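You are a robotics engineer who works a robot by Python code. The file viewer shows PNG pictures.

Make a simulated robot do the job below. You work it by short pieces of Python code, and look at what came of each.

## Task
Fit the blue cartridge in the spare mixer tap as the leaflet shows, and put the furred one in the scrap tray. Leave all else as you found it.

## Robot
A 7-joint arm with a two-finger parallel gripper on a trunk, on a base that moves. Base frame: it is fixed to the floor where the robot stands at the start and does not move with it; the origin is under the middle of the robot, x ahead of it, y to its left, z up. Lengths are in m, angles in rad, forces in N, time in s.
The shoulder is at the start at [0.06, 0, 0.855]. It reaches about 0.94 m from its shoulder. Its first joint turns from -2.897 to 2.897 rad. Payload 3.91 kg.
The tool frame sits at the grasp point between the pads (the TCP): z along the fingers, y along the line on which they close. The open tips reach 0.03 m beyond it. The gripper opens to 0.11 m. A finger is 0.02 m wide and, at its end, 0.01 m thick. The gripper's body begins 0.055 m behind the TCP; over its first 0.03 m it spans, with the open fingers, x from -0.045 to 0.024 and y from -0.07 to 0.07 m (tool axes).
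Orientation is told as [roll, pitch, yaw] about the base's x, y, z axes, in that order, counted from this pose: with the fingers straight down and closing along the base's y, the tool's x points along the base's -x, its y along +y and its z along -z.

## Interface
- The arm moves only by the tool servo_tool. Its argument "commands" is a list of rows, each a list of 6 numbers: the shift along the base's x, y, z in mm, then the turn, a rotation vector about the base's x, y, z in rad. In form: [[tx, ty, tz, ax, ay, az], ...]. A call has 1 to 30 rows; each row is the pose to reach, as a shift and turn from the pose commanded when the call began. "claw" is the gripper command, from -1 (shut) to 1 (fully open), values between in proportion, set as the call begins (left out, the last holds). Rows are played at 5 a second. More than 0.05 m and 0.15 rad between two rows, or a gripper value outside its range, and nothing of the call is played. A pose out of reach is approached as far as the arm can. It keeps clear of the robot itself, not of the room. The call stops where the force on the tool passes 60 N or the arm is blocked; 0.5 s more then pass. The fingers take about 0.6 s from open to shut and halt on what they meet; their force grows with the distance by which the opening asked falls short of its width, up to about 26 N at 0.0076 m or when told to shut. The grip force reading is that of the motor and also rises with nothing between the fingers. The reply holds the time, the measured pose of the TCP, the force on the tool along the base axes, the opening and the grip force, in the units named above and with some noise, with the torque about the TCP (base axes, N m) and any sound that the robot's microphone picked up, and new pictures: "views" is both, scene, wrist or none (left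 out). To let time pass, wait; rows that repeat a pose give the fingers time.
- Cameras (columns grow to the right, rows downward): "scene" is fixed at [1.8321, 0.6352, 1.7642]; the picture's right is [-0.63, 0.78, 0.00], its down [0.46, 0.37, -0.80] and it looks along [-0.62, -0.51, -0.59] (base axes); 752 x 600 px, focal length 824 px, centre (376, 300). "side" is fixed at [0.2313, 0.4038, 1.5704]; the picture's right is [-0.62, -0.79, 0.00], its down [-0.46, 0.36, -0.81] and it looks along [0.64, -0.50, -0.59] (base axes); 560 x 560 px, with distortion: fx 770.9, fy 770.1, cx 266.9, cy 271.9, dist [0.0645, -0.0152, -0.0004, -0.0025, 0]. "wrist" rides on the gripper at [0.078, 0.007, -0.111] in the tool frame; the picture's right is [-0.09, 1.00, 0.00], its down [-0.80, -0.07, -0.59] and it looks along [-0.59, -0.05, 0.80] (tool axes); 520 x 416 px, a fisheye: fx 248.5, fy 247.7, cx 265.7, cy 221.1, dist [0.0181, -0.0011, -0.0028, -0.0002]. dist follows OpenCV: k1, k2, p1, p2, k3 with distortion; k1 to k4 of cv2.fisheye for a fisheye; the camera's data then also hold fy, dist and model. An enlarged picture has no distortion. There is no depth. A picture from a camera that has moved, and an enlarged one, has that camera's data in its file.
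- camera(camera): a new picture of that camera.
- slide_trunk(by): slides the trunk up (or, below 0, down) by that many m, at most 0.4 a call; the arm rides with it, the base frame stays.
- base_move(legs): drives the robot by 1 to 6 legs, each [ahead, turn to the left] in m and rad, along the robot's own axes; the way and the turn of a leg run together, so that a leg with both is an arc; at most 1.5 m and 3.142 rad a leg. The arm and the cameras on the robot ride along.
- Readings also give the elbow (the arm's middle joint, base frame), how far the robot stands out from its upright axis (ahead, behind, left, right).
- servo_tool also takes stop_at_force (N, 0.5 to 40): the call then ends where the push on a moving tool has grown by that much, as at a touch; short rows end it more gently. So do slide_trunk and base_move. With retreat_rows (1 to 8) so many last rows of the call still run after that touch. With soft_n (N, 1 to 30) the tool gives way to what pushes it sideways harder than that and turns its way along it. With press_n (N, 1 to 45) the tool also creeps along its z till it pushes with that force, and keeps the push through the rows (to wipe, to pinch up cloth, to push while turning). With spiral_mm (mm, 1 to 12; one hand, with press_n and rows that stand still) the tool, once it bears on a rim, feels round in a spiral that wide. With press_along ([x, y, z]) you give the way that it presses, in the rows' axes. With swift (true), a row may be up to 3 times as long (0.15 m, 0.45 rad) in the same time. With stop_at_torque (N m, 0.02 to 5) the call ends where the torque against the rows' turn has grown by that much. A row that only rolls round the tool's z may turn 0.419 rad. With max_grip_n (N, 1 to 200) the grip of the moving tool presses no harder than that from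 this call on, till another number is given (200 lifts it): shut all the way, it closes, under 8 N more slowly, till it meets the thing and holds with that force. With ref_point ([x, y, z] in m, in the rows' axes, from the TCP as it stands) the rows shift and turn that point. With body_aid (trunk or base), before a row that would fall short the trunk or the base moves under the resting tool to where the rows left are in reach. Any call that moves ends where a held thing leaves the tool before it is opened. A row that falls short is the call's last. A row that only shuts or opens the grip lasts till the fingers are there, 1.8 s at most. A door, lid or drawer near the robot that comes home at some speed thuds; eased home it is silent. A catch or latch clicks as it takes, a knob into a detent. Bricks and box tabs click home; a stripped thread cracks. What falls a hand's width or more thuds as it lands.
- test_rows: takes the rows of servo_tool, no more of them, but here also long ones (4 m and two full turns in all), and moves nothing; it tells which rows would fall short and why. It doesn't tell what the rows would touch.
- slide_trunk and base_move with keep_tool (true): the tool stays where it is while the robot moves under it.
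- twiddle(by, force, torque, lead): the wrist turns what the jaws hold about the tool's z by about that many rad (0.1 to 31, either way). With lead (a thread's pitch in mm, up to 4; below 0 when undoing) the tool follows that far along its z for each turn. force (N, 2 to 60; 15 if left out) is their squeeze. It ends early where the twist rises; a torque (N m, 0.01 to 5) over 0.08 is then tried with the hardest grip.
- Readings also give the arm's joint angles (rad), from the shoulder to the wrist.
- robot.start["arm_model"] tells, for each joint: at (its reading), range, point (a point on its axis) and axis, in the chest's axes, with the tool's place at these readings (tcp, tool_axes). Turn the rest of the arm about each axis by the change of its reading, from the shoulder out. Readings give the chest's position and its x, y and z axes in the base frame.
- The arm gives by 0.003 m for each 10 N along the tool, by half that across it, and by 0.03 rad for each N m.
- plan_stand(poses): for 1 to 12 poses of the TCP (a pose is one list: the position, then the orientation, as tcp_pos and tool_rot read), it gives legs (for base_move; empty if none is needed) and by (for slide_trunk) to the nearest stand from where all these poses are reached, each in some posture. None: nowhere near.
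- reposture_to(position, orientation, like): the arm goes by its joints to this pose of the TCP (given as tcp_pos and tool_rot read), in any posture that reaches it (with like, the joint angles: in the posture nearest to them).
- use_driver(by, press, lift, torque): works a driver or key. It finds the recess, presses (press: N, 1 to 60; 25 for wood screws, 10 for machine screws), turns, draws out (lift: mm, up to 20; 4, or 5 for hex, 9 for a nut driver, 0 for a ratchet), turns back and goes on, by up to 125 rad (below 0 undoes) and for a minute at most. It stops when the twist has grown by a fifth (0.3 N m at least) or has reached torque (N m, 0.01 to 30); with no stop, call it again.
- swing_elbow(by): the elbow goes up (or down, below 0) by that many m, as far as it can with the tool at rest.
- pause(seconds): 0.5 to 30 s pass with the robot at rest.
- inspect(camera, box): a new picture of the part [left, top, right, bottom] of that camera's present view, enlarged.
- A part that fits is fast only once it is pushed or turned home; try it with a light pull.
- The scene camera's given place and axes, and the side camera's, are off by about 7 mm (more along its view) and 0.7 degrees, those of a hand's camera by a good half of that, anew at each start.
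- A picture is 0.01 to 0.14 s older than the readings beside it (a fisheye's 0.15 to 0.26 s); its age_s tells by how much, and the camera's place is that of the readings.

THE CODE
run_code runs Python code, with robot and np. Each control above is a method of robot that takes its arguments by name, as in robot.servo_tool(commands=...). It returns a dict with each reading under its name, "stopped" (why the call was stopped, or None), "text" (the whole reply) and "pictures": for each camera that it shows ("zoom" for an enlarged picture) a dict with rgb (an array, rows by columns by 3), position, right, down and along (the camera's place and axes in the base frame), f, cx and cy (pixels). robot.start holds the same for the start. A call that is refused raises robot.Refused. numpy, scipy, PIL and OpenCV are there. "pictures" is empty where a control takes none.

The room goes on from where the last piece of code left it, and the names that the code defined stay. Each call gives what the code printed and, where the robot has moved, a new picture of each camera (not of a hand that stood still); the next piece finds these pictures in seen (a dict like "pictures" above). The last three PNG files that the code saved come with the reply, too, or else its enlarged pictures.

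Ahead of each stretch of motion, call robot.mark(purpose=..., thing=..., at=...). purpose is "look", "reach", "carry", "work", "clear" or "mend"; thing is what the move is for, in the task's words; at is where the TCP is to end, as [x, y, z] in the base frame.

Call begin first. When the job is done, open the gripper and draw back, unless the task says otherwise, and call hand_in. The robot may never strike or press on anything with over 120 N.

Request:
begin()

```text
The code runs in /workdir/runs/start0.
clock: 0.0
tcp_pos: [0.4159, 0.0707, 1.165]
tool_rot: [0.0, -0.001, -0.001]
ft_force: [0.2, 0.5, -0.3]
moment: [-0.01, -0.02, -0.02]
gripper_width: 0.1102
grip_force: 0.0
joint angles: [-0.073, 0.0, 0.124, 1.286, 0.0, 1.855, 0.197]
elbow: [0.0939, 0.0051, 1.234]
trunk travel left (down, up): [-0.3, 0.31]
robot x, y, heading: [-0.0001, 0.0044, 0.0]
stands out: [0.462, 0.25, 0.258, 0.258]
chest position: [0.0003, 0.0, 0.8536]
chest axes: [[1.0, 0.0, 0.0], [0.0, 1.0, -0.0001], [0.0, 0.0001, 1.0]]
at 0 s; pictures: scene, wrist, side
```

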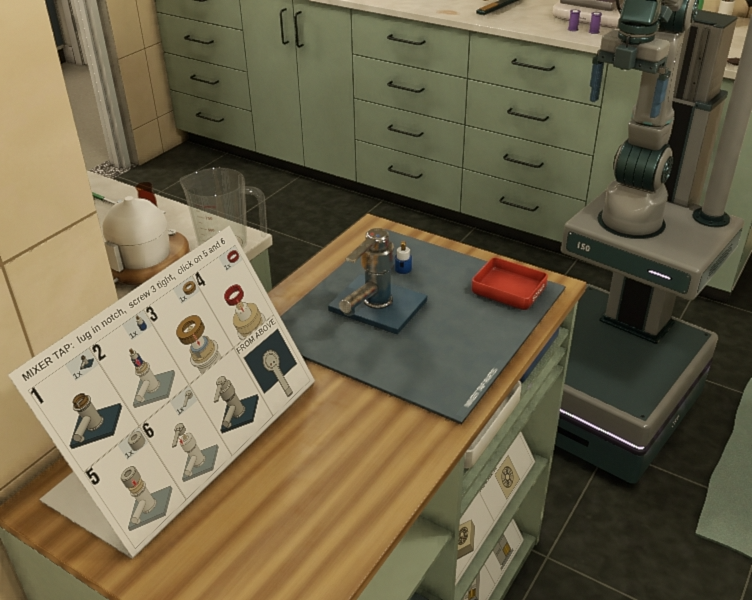

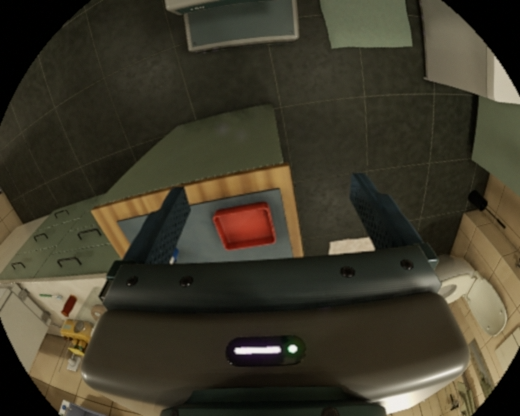

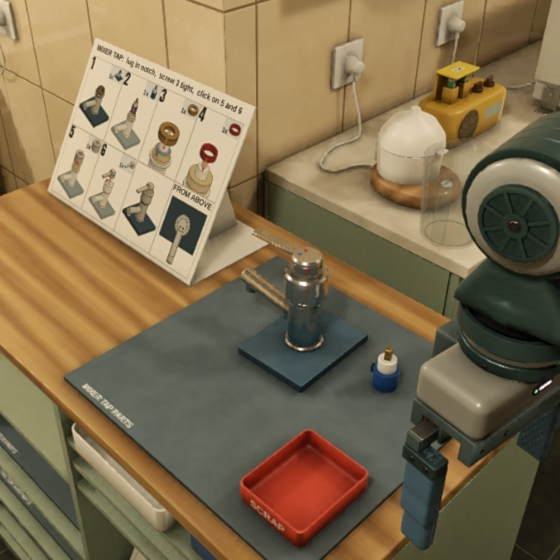

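```python
from PIL import Image
import cv2
print(robot.start.keys())
print(robot.start['arm_model'])
def save(p,name,s=1):
    im=Image.fromarray(p['rgb'])
    if s!=1: im=im.resize((int(im.width*s),int(im.height*s)),Image.LANCZOS)
    im.save(name)
r=robot.inspect(camera='scene',box=[0,220,330,560]); print(r['text']); save(r['pictures']['zoom'],'a.png')
r=robot.inspect(camera='side',box=[40,30,270,290]); save(r['pictures']['zoom'],'b.png')
r=robot.inspect(camera='side',box=[225,215,415,405]); save(r['pictures']['zoom'],'c.png')
print({k:(v if k!='rgb' else v.shape) for k,v in r['pictures']['zoom'].items()})
```

```text
dict_keys(['stopped', 'text', 'clock', 'tcp_pos', 'tool_rot', 'ft_force', 'moment', 'gripper_width', 'grip_force', 'joint angles', 'elbow', 'trunk travel left (down, up)', 'robot x, y, heading', 'stands out', 'chest position', 'chest axes', 'pictures', 'arm_model'])
{'at': [-0.07313, -0.0007, 0.12357, 1.28666, 0.0, 1.85563, 0.1967], 'range': [[-2.86234, 2.86234], [-1.46608, 2.05949], [-2.56563, 2.56563], [0.03491, 2.56563], [-2.86234, 2.86234], [-2.00713, 2.00713], [-3.00197, 3.00197]], 'point': [[0.06, -0.0001, -0.1599], [0.06, -0.0001, 0.0001], [0.0599, -0.0001, 0.1141], [0.0968, 0.0073, 0.3801], [0.1918, 0.0262, 0.4478], [0.4158, 0.0708, 0.5147], [0.4158, 0.0708, 0.4447]], 'axis': [[0.0, 0.0001, -1.0], [-0.073, 0.9973, 0.0001], [-0.0006, -0.0001, 1.0], [-0.1953, 0.9807, 0.0], [0.9412, 0.1875, 0.281], [-0.1953, 0.9807, 0.0], [0.0, 0.0, -1.0]], 'slides': [False, False, False, False, False, False, False], 'tcp': [0.4158, 0.0708, 0.3097], 'tool_axes': [[-1.0, 0.0, 0.0], [0.0, 1.0, 0.0], [0.0, 0.0, -1.0]]}
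1.76 times; it has an f, cx and cy of its own
{'position': array([0.2313, 0.4038, 1.5704]), 'right': array([-0.6157, -0.788 ,  0.    ]), 'down': array([-0.4623,  0.3612, -0.8098]), 'along': array([ 0.6381, -0.4986, -0.5867]), 'f': 2272.1, 'cx': 123.5, 'cy': 167.7, 'age_s': 0.039, 'rgb': (560, 560, 3)}
at 0 s; pictures: a.png, b.png, c.png
```

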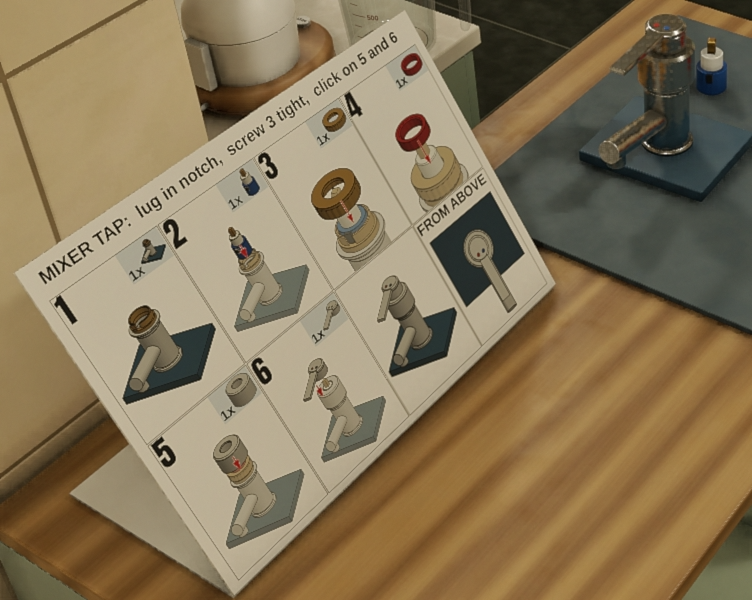

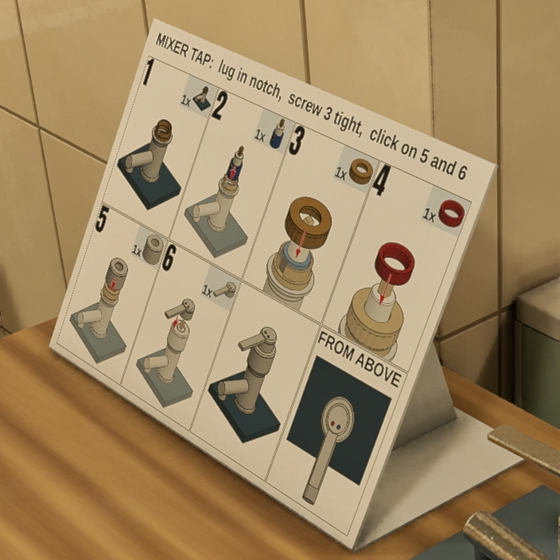

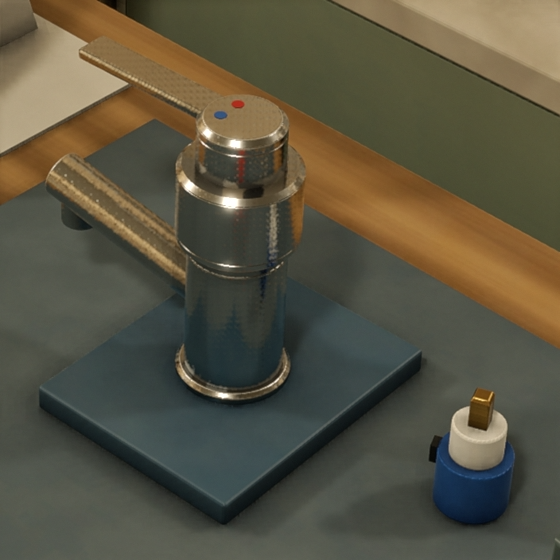

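```python
def zoom(cam,box,name=None,s=1):
    r=robot.inspect(camera=cam,box=box); p=r['pictures']['zoom']
    if name: save(p,name,s)
    return p
zoom('side',[70,55,170,155],'a.png',1.5)
zoom('side',[140,85,245,205],'b.png',1.5)
zoom('side',[50,120,200,270],'c.png',1.5)
```

```text
at 0 s; pictures: a.png, b.png, c.png
```

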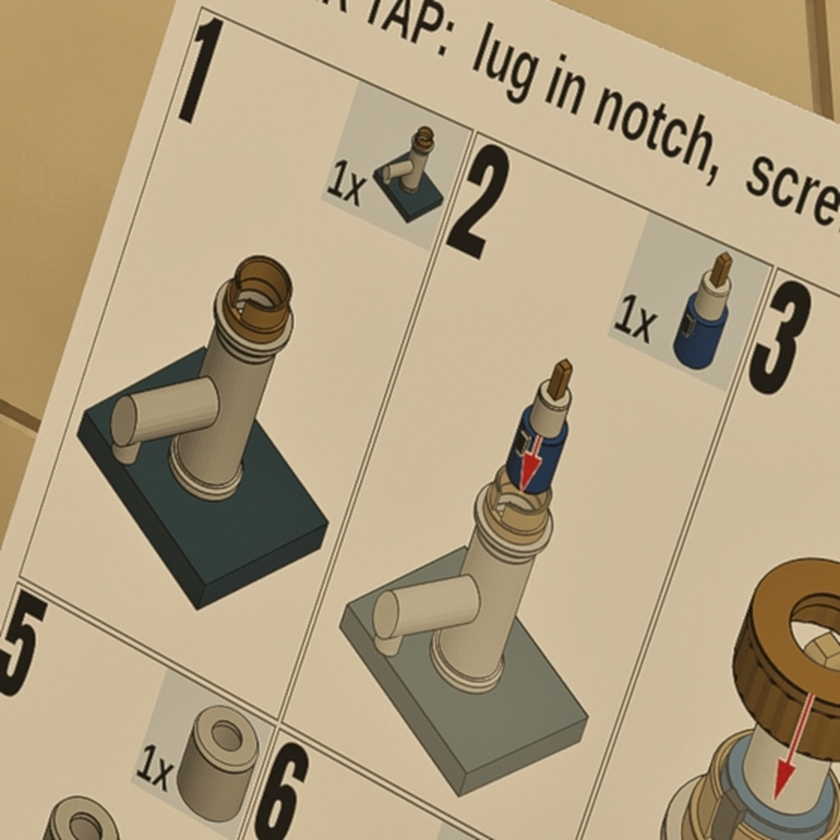

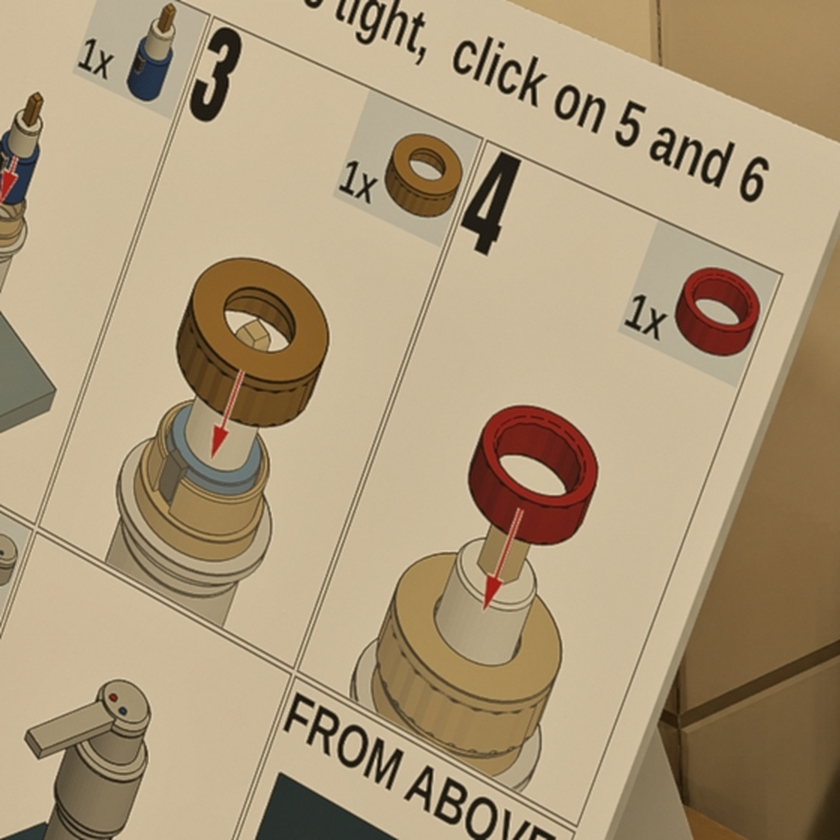

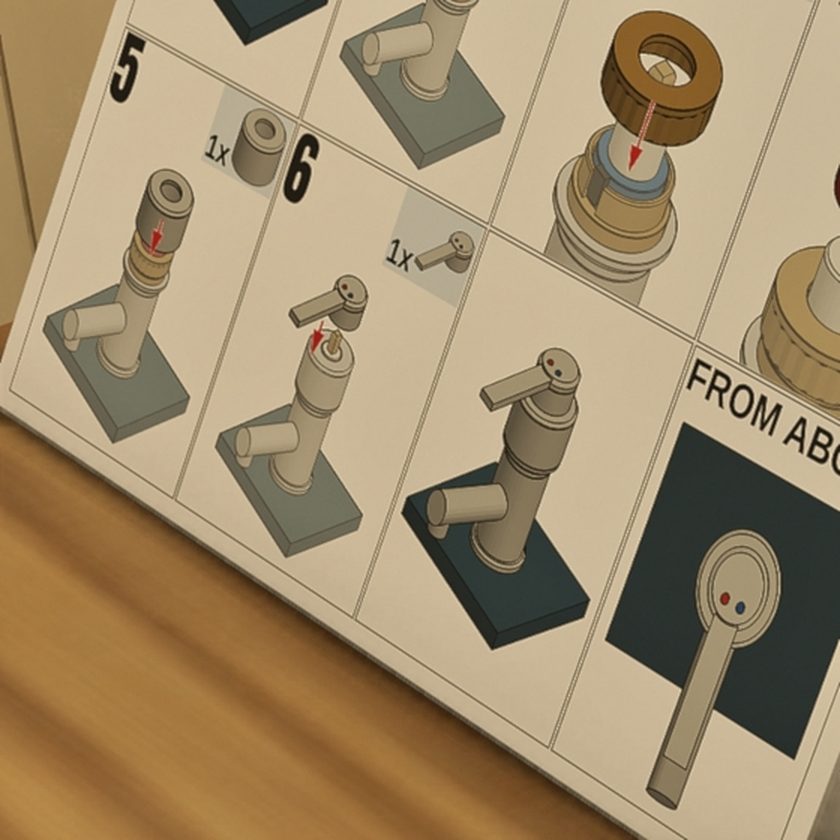

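```python
zoom('scene',[55,320,180,460],'a.png',1.3)
zoom('scene',[160,250,285,400],'b.png',1.3)
zoom('scene',[320,215,440,335],'c.png',1.3)
```

```text
at 0 s; pictures: a.png, b.png, c.png
```

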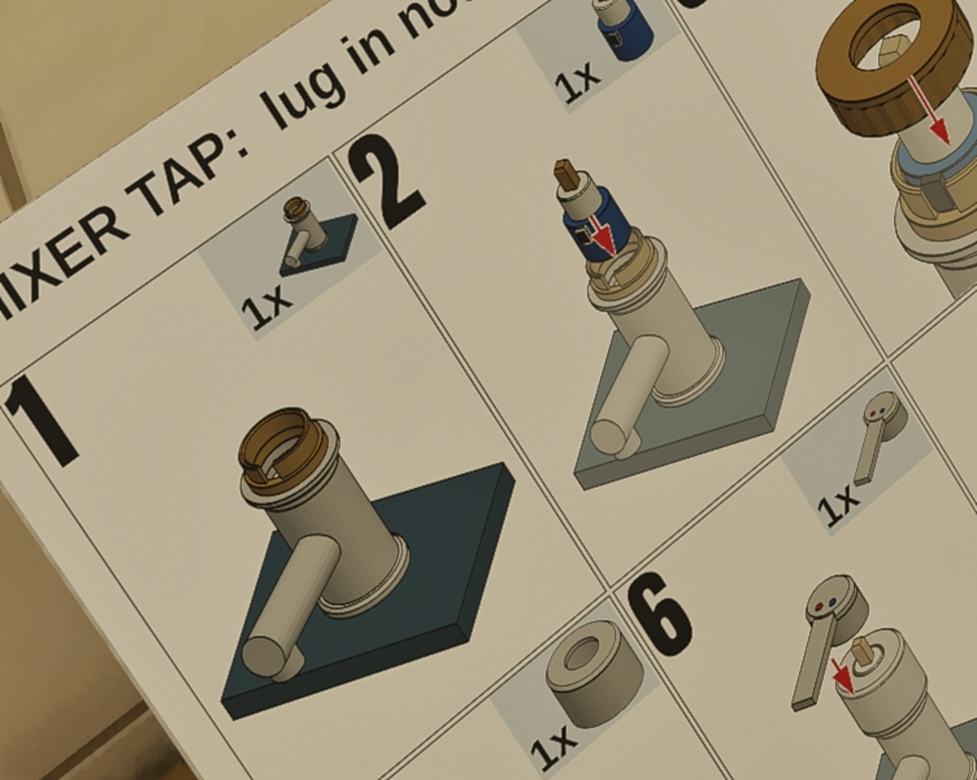

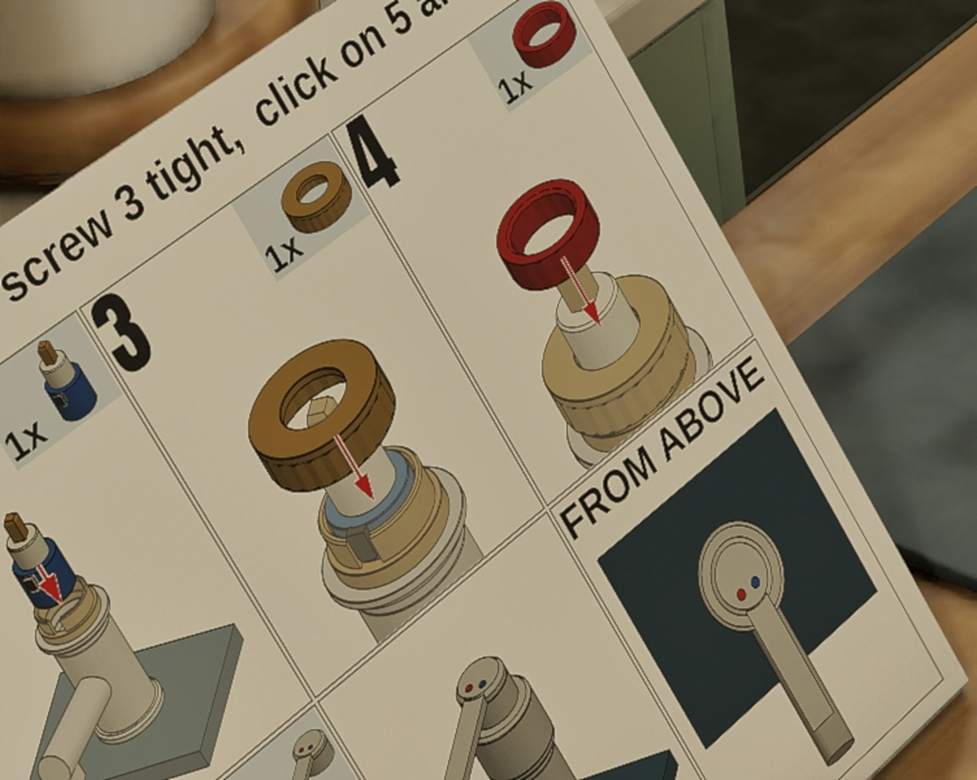

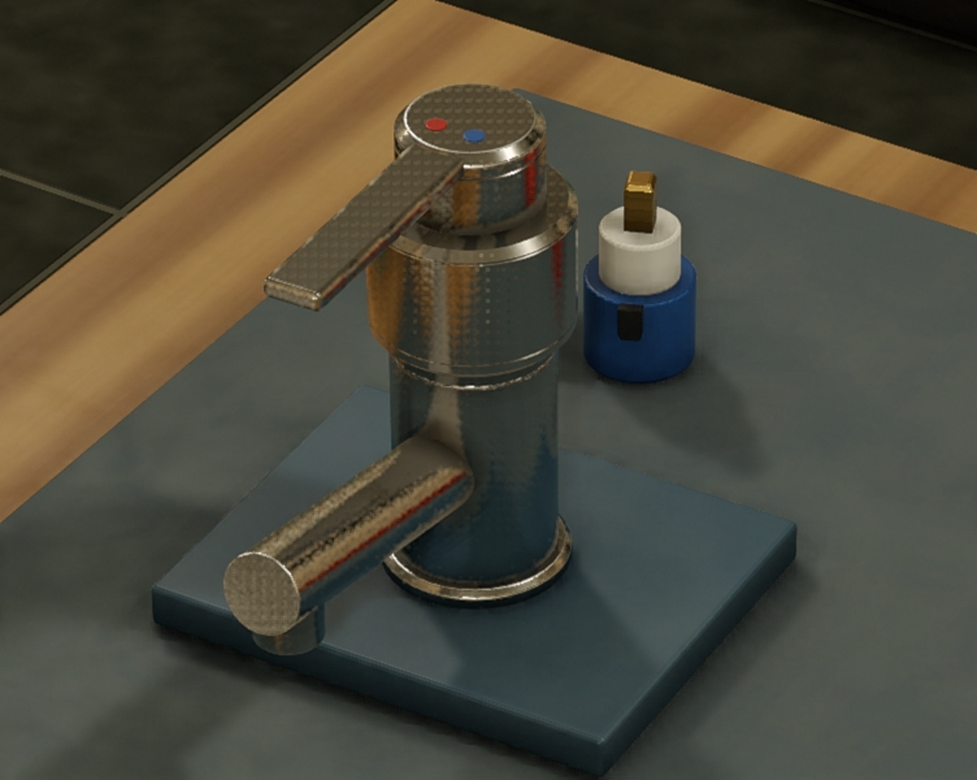

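```python
def ray(p,u,v):
    d=p['along']+p['right']*(u-p['cx'])/p['f']+p['down']*(v-p['cy'])/p['f']
    return np.array(p['position']),d/np.linalg.norm(d)
def proj(p,X):
    d=np.array(X)-p['position']; z=d@p['along']
    return np.array([p['cx']+p['f']*(d@p['right'])/z,p['cy']+p['f']*(d@p['down'])/z])
def tri(*obs):
    A=np.zeros((3,3));b=np.zeros(3);R=[]
    for p,u,v in obs:
        o,d=ray(p,u,v);M=np.eye(3)-np.outer(d,d);A+=M;b+=M@o;R.append((o,M))
    X=np.linalg.solve(A,b)
    return X,[round(float(np.linalg.norm(M@(X-o))*1000),1) for o,M in R]
def onz(p,u,v,z):
    o,d=ray(p,u,v);return o+d*(z-o[2])/d[2]
np.set_printoptions(precision=4,suppress=True)
S1=zoom('scene',[310,215,460,335],'a.png')
D1=zoom('side',[235,225,405,395],'b.png')
for p in (S1,D1): print({k:(v if k!='rgb' else v.shape) for k,v in p.items()})
for k,p in robot.start['pictures'].items(): print(k,{k:(v if k!='rgb' else v.shape) for k,v in p.items()})
```

```text
{'position': array([1.8321, 0.6352, 1.7642]), 'right': array([-0.6306,  0.7761,  0.    ]), 'down': array([ 0.4611,  0.3747, -0.8044]), 'along': array([-0.6242, -0.5073, -0.5941]), 'f': 4121.2, 'cx': 331.0, 'cy': 425.0, 'age_s': 0.038, 'rgb': (600, 752, 3)}
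{'position': array([0.2313, 0.4038, 1.5704]), 'right': array([-0.6157, -0.788 ,  0.    ]), 'down': array([-0.4623,  0.3612, -0.8098]), 'along': array([ 0.6381, -0.4986, -0.5867]), 'f': 2540.3, 'cx': 105.1, 'cy': 154.5, 'age_s': 0.039, 'rgb': (560, 560, 3)}
scene {'position': array([1.8321, 0.6352, 1.7642]), 'right': array([-0.6306,  0.7761,  0.    ]), 'down': array([ 0.4611,  0.3747, -0.8044]), 'along': array([-0.6242, -0.5073, -0.5941]), 'f': 824.2, 'cx': 376.0, 'cy': 300.0, 'age_s': 0.038, 'rgb': (600, 752, 3)}
wrist {'position': array([0.3374, 0.0771, 1.2757]), 'right': array([0.0863, 0.9963, 0.0012]), 'down': array([ 0.8014, -0.0702,  0.5941]), 'along': array([ 0.5919, -0.0503, -0.8044]), 'f': 248.5, 'cx': 265.7, 'cy': 221.1, 'fy': 247.7, 'dist': array([ 0.0181, -0.0011, -0.0028, -0.0002]), 'model': 'fisheye', 'age_s': 0.205, 'rgb': (416, 520, 3)}
side {'position': array([0.2313, 0.4038, 1.5704]), 'right': array([-0.6157, -0.788 ,  0.    ]), 'down': array([-0.4623,  0.3612, -0.8098]), 'along': array([ 0.6381, -0.4986, -0.5867]), 'f': 770.9, 'cx': 266.9, 'cy': 271.9, 'fy': 770.1, 'dist': array([ 0.0645, -0.0152, -0.0004, -0.0025,  0.    ]), 'model': 'radial', 'age_s': 0.039, 'rgb': (560, 560, 3)}
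at 0 s; pictures: a.png, b.png
```

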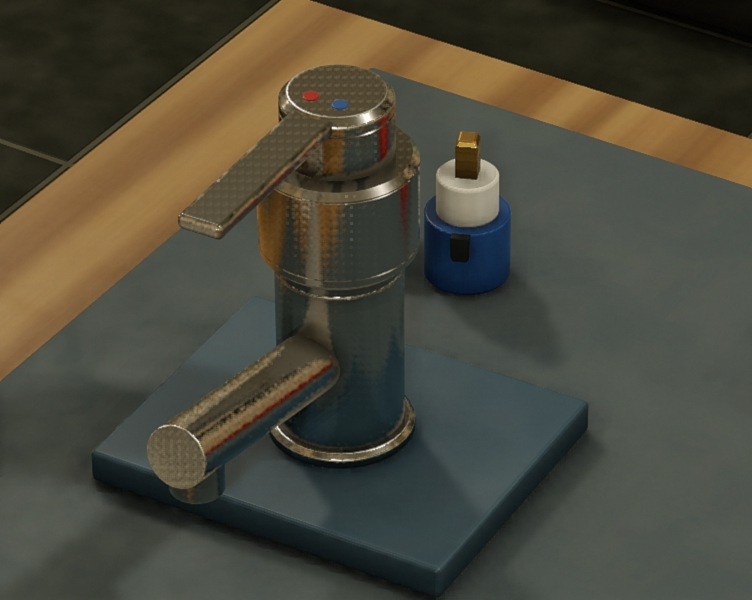

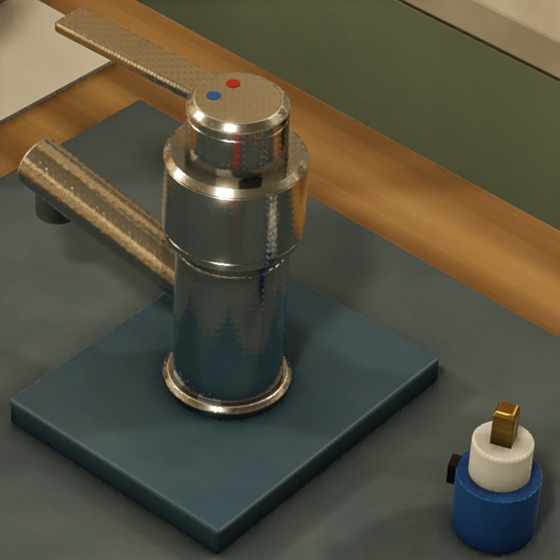

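```python
pts={'red':((311,96),(233,83.5)),'blue':((340,104.5),(213.5,96)),'cap':((337,93),(239,97)),
'stemtop':((468.5,136),(507,409)),'whitetop':((467.5,175),(502,440)),
'plate+y-x':((588,403),(217,531)),'plate+y+x':((438,573),(11,404)),'plate-y-x':((255,297),(439,361)),
'levtip1':((219,225),(55,24)),'levtip2':((180,212),(81,8))}
for k,(a,b) in pts.items(): print(k,*tri((S1,*a),(D1,*b)))
S2=zoom('scene',[260,190,600,430],'a.png',1.5)
D2=zoom('side',[50,150,460,560],'b.png',1.6)
```

```text
red [ 0.8685 -0.1584  0.9894] [1.8, 1.8]
blue [ 0.8666 -0.1466  0.9895] [1.7, 1.7]
cap [ 0.8599 -0.1539  0.9888] [2.4, 2.4]
stemtop [ 0.7323 -0.19    0.8925] [1.6, 1.6]
whitetop [ 0.733  -0.1899  0.875 ] [2.0, 2.0]
plate+y-x [ 0.7894 -0.0882  0.8419] [2.1, 2.1]
plate+y+x [ 0.9052 -0.0699  0.8398] [1.8, 1.8]
plate-y-x [ 0.8119 -0.2345  0.8396] [2.4, 2.4]
levtip1 [ 0.9508 -0.1309  0.9877] [1.1, 1.1]
levtip2 [ 0.9533 -0.1464  0.9881] [1.3, 1.3]
at 0 s; pictures: a.png, b.png
```

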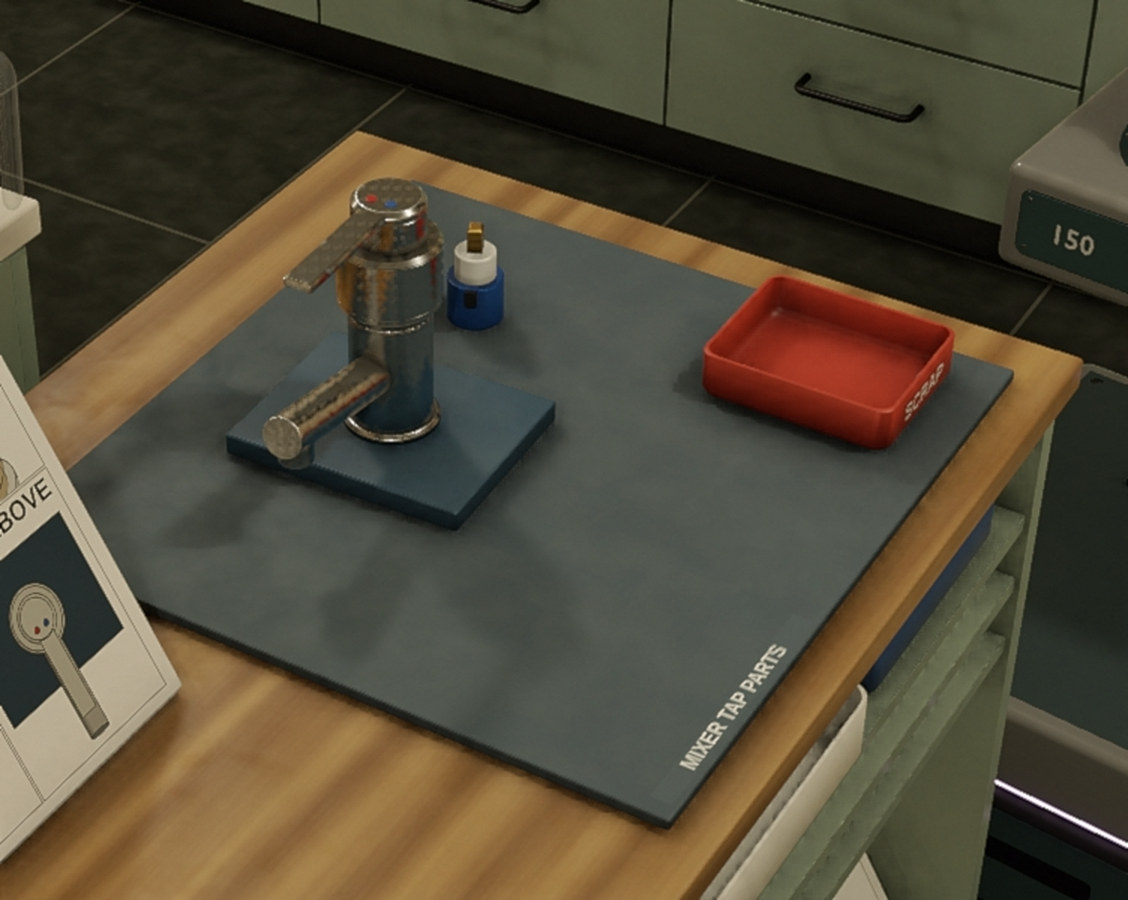

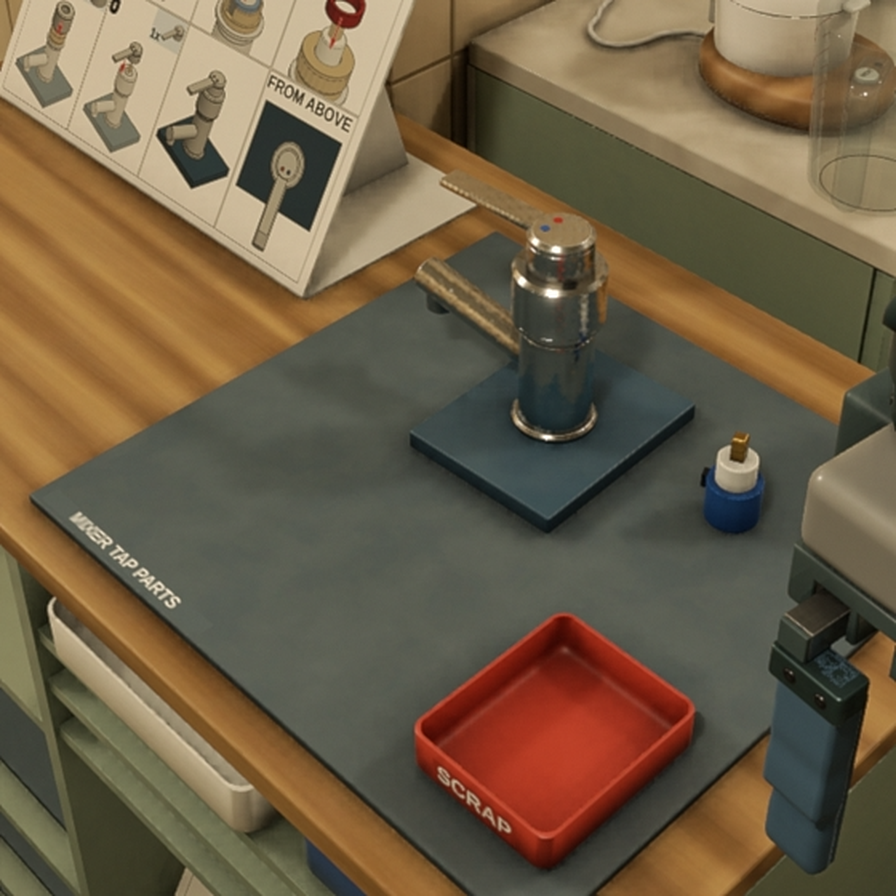

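```python
def t2(a,b): return tri((S2,a[0]/1.5,a[1]/1.5),(D2,b[0]/1.6,b[1]/1.6))
print('mat +x+y',*t2((670,820),(31,497)))
print('plate',*t2((555,404),(547,516)),*t2((457,516),(411,434)))
print('tray +x-y',*t2((706,350),(563,614)))
print('tray +x+y',*t2((888,414),(417,730)))
print('tray -x+y',*t2((954,332),(543,838)))
print('tray -x-y',*t2((776,278),(693,707)))
print('leaflet corner',*t2((180,690),(304,296)))
zt=0.826
for n,(u,v) in {'table -x-y':(359,131),'table -x+y':(1082,358),'mat -x+y':(1013,372),'mat-x-y':(420,180)}.items(): print(n,onz(S2,u/1.5,v/1.5,zt))
print('mat +x-y',onz(D2,497/1.6,232/1.6,0.829))
print('cart base',tri((S1,467.5,268),(D1,494,521)))
sc=robot.start['pictures']['scene']
for n,(u,v,z) in {'base fr':(640,485,0.03),'chest':(695,300,0.65)}.items(): print(n,onz(sc,u,v,z))
P=[[0.86,-0.154,0.98,0,0,0.15],[0.86,-0.154,0.92,0,0,0.15],[0.86,-0.154,1.08,0,0,0.15],[0.733,-0.19,0.86,0,0,0],[0.69,0.05,0.87,0,0,0],[0.95,0.05,0.85,0,0,0]]
r=robot.plan_stand(poses=P);print(r['text'])
zoom('scene',[540,0,752,500],'a.png',1.5)
```

```text
mat +x+y [1.0147 0.1456 0.8281] [1.9, 1.9]
plate [ 0.7906 -0.0883  0.8421] [2.9, 2.9] [ 0.9047 -0.07    0.8393] [2.3, 2.3]
tray +x-y [ 0.7136 -0.0362  0.8592] [1.0, 1.0]
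tray +x+y [0.6998 0.0758 0.858 ] [1.7, 1.7]
tray -x+y [0.6086 0.0662 0.8599] [0.9, 0.9]
tray -x-y [ 0.6222 -0.0475  0.858 ] [1.9, 1.9]
leaflet corner [ 1.0894 -0.1068  0.8229] [4.0, 4.0]
table -x-y [ 0.6062 -0.3836  0.826 ]
table -x+y [0.5392 0.1187 0.826 ]
mat -x+y [0.5778 0.0939 0.826 ]
mat-x-y [ 0.6295 -0.3126  0.826 ]
mat +x-y [ 1.0626 -0.2695  0.829 ]
cart base (array([ 0.7321, -0.1898,  0.8303]), [2.3, 2.3])
base fr [0.2142 0.2443 0.03  ]
chest [0.2037 0.2471 0.65  ]
legs: [[0.0, -0.321], [0.2372, 0.0], [0.0, 0.321]]
by: 0.3
at 0 s; pictures: scene, wrist, side, a.png
```

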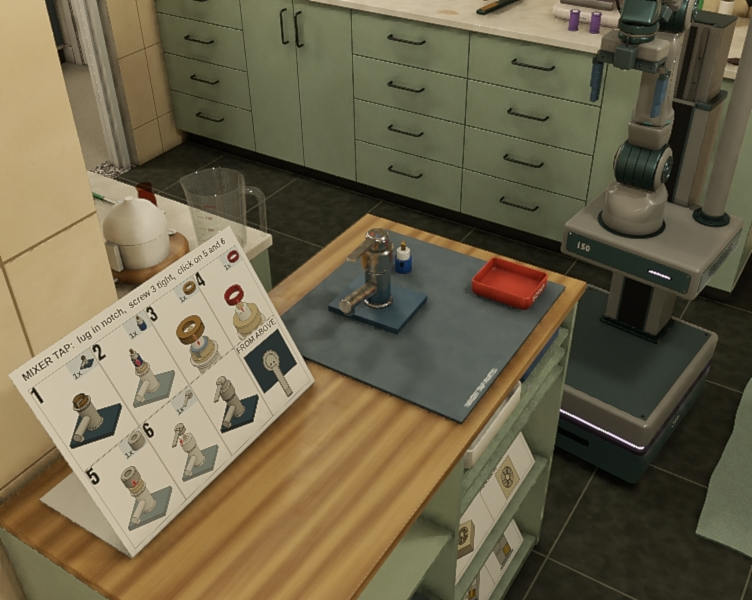

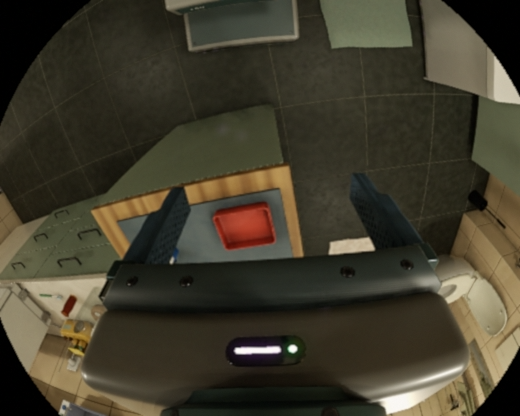

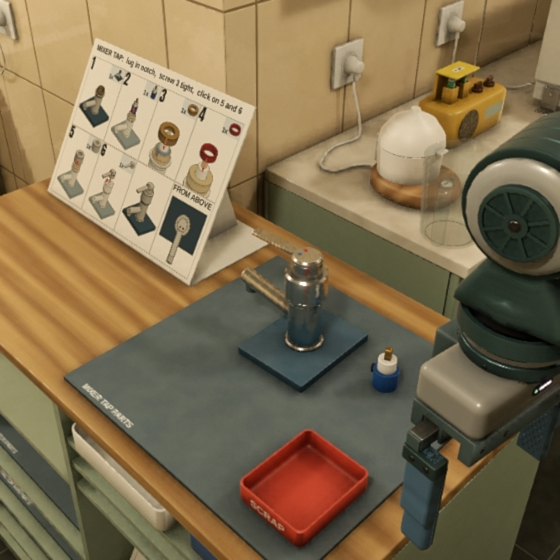

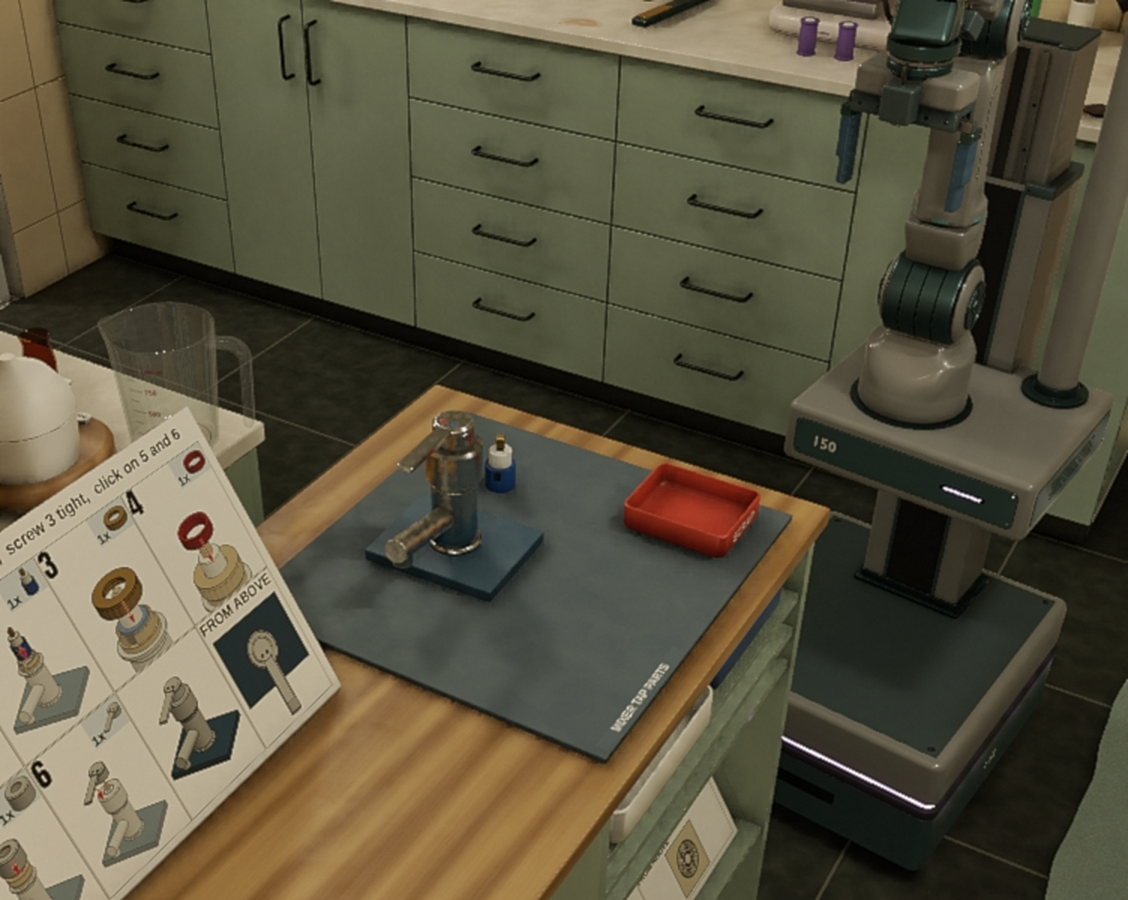

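```python
from scipy.spatial.transform import Rotation as Rot
LOG=[]
R0=np.diag([-1.,1,-1])
def toolR(rpy): return Rot.from_euler('xyz',rpy).as_matrix()@R0
def show(r):
    print({k:r.get(k) for k in ('stopped','clock','tcp_pos','tool_rot','ft_force','moment','gripper_width','grip_force')})
G0s=zoom('scene',[570,20,695,120],'a.png'); G0d=zoom('side',[390,400,550,560],'b.png')
robot.mark(purpose='reach',thing='lever of the mixer tap',at=[0.86,-0.154,1.0])
r=robot.slide_trunk(by=0.2,keep_tool=True); print(r['text'])
r=robot.base_move(legs=[[0.23,0.0]]); print(r['text'])
last=r
```

```text
clock: 3.5
tcp_pos: [0.4153, 0.0709, 1.1636]
tool_rot: [0.0, -0.001, -0.001]
ft_force: [0.1, 0.0, -0.5]
moment: [0.01, 0.02, -0.02]
gripper_width: 0.1102
grip_force: 0.1
joint angles: [-0.072, -0.054, 0.12, 1.925, 0.007, 1.271, 0.188]
elbow: [0.075, 0.0053, 1.4338]
trunk travel left (down, up): [-0.5, 0.11]
robot x, y, heading: [-0.0001, 0.0044, 0.0]
stands out: [0.461, 0.25, 0.258, 0.258]
chest position: [-0.0001, -0.0003, 1.0547]
chest axes: [[1.0, 0.0, 0.0], [0.0, 1.0, -0.0001], [0.0, 0.0001, 1.0]]
clock: 5.5
tcp_pos: [0.6445, 0.0717, 1.1664]
tool_rot: [0.001, 0.0, 0.004]
ft_force: [0.7, -0.6, -0.3]
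moment: [0.01, 0.02, -0.02]
gripper_width: 0.1102
grip_force: 0.2
joint angles: [-0.072, -0.054, 0.119, 1.925, 0.007, 1.272, 0.188]
elbow: [0.3043, 0.0017, 1.4347]
trunk travel left (down, up): [-0.5, 0.11]
robot x, y, heading: [0.2282, 0.0001, 0.007]
stands out: [0.462, 0.25, 0.258, 0.258]
chest position: [0.2298, 0.0007, 1.0545]
chest axes: [[1.0, 0.0034, -0.0004], [-0.0034, 1.0, -0.0001], [0.0004, 0.0001, 1.0]]
at 5 s; pictures: scene, wrist, side, a.png, b.png
```

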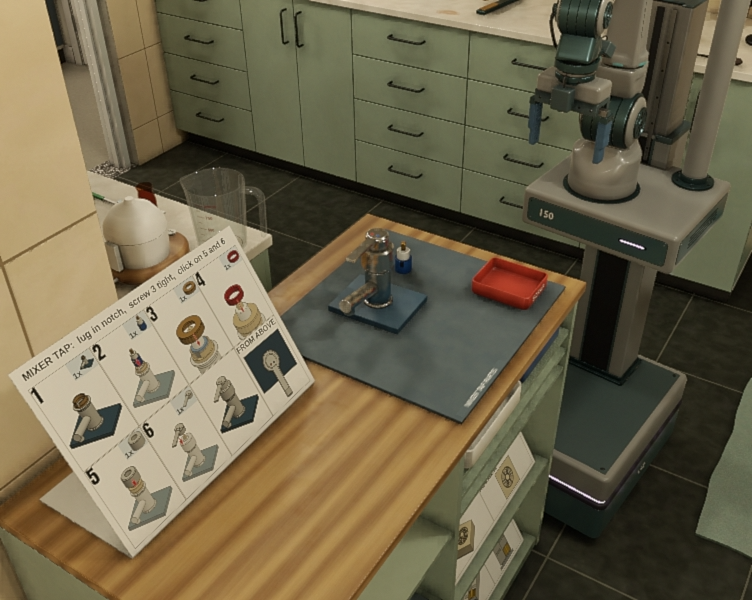

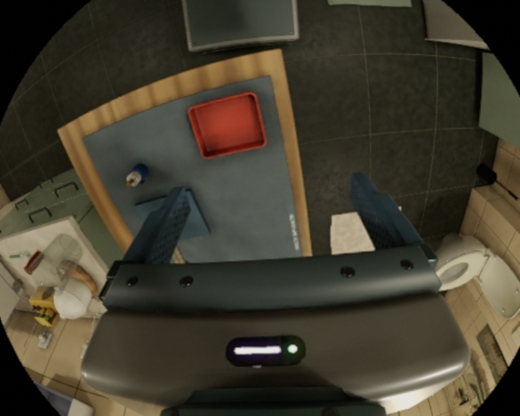

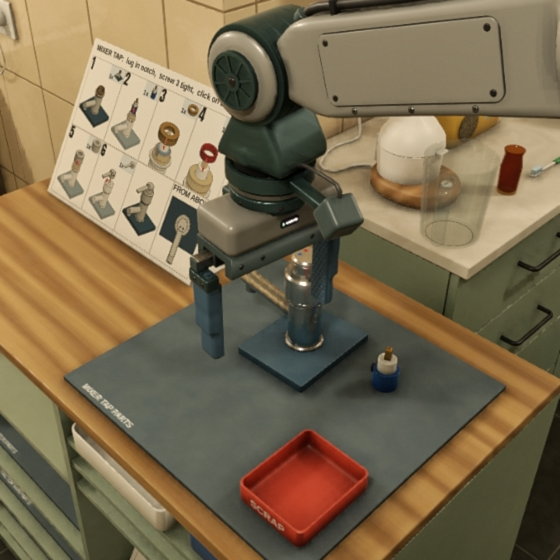

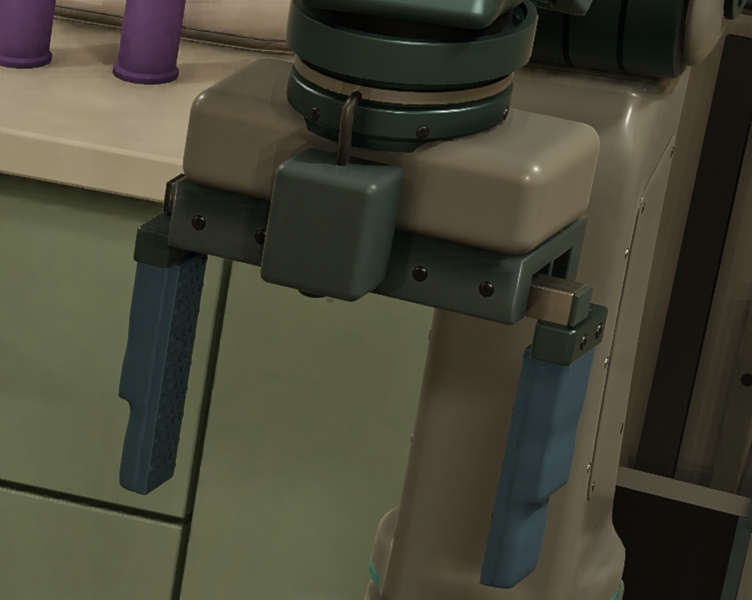

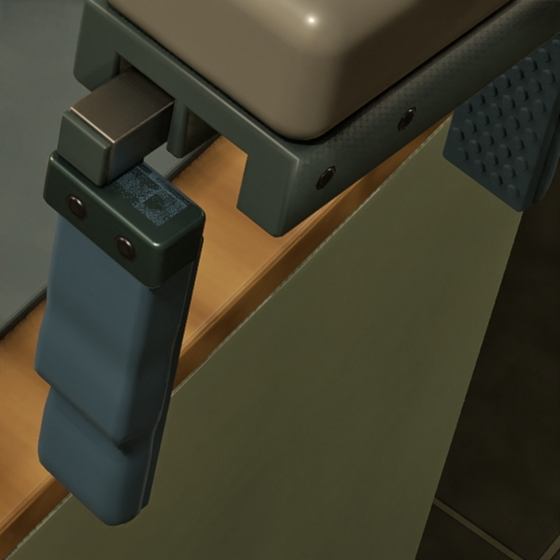

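```python
G1s=zoom('scene',[515,70,640,170],'a.png',1.3); G1d=zoom('side',[185,205,345,365],'b.png',1.6)
W1=zoom('wrist',[50,40,330,264],'c.png',2)
print({k:(v if k!='rgb' else v.shape) for k,v in W1.items()})
r=robot.camera(camera='wrist'); print(r.keys()); print(r['text'])
```

```text
{'position': array([0.5658, 0.0791, 1.2771]), 'right': array([0.0845, 0.9964, 0.0005]), 'down': array([ 0.8015, -0.0682,  0.5941]), 'along': array([ 0.592 , -0.0497, -0.8044]), 'f': 274.4, 'cx': 431.4, 'cy': 409.5, 'age_s': 0.204, 'rgb': (520, 520, 3)}
dict_keys(['stopped', 'text', 'taken', 'pictures'])
taken
at 5 s; pictures: a.png, b.png, c.png
```

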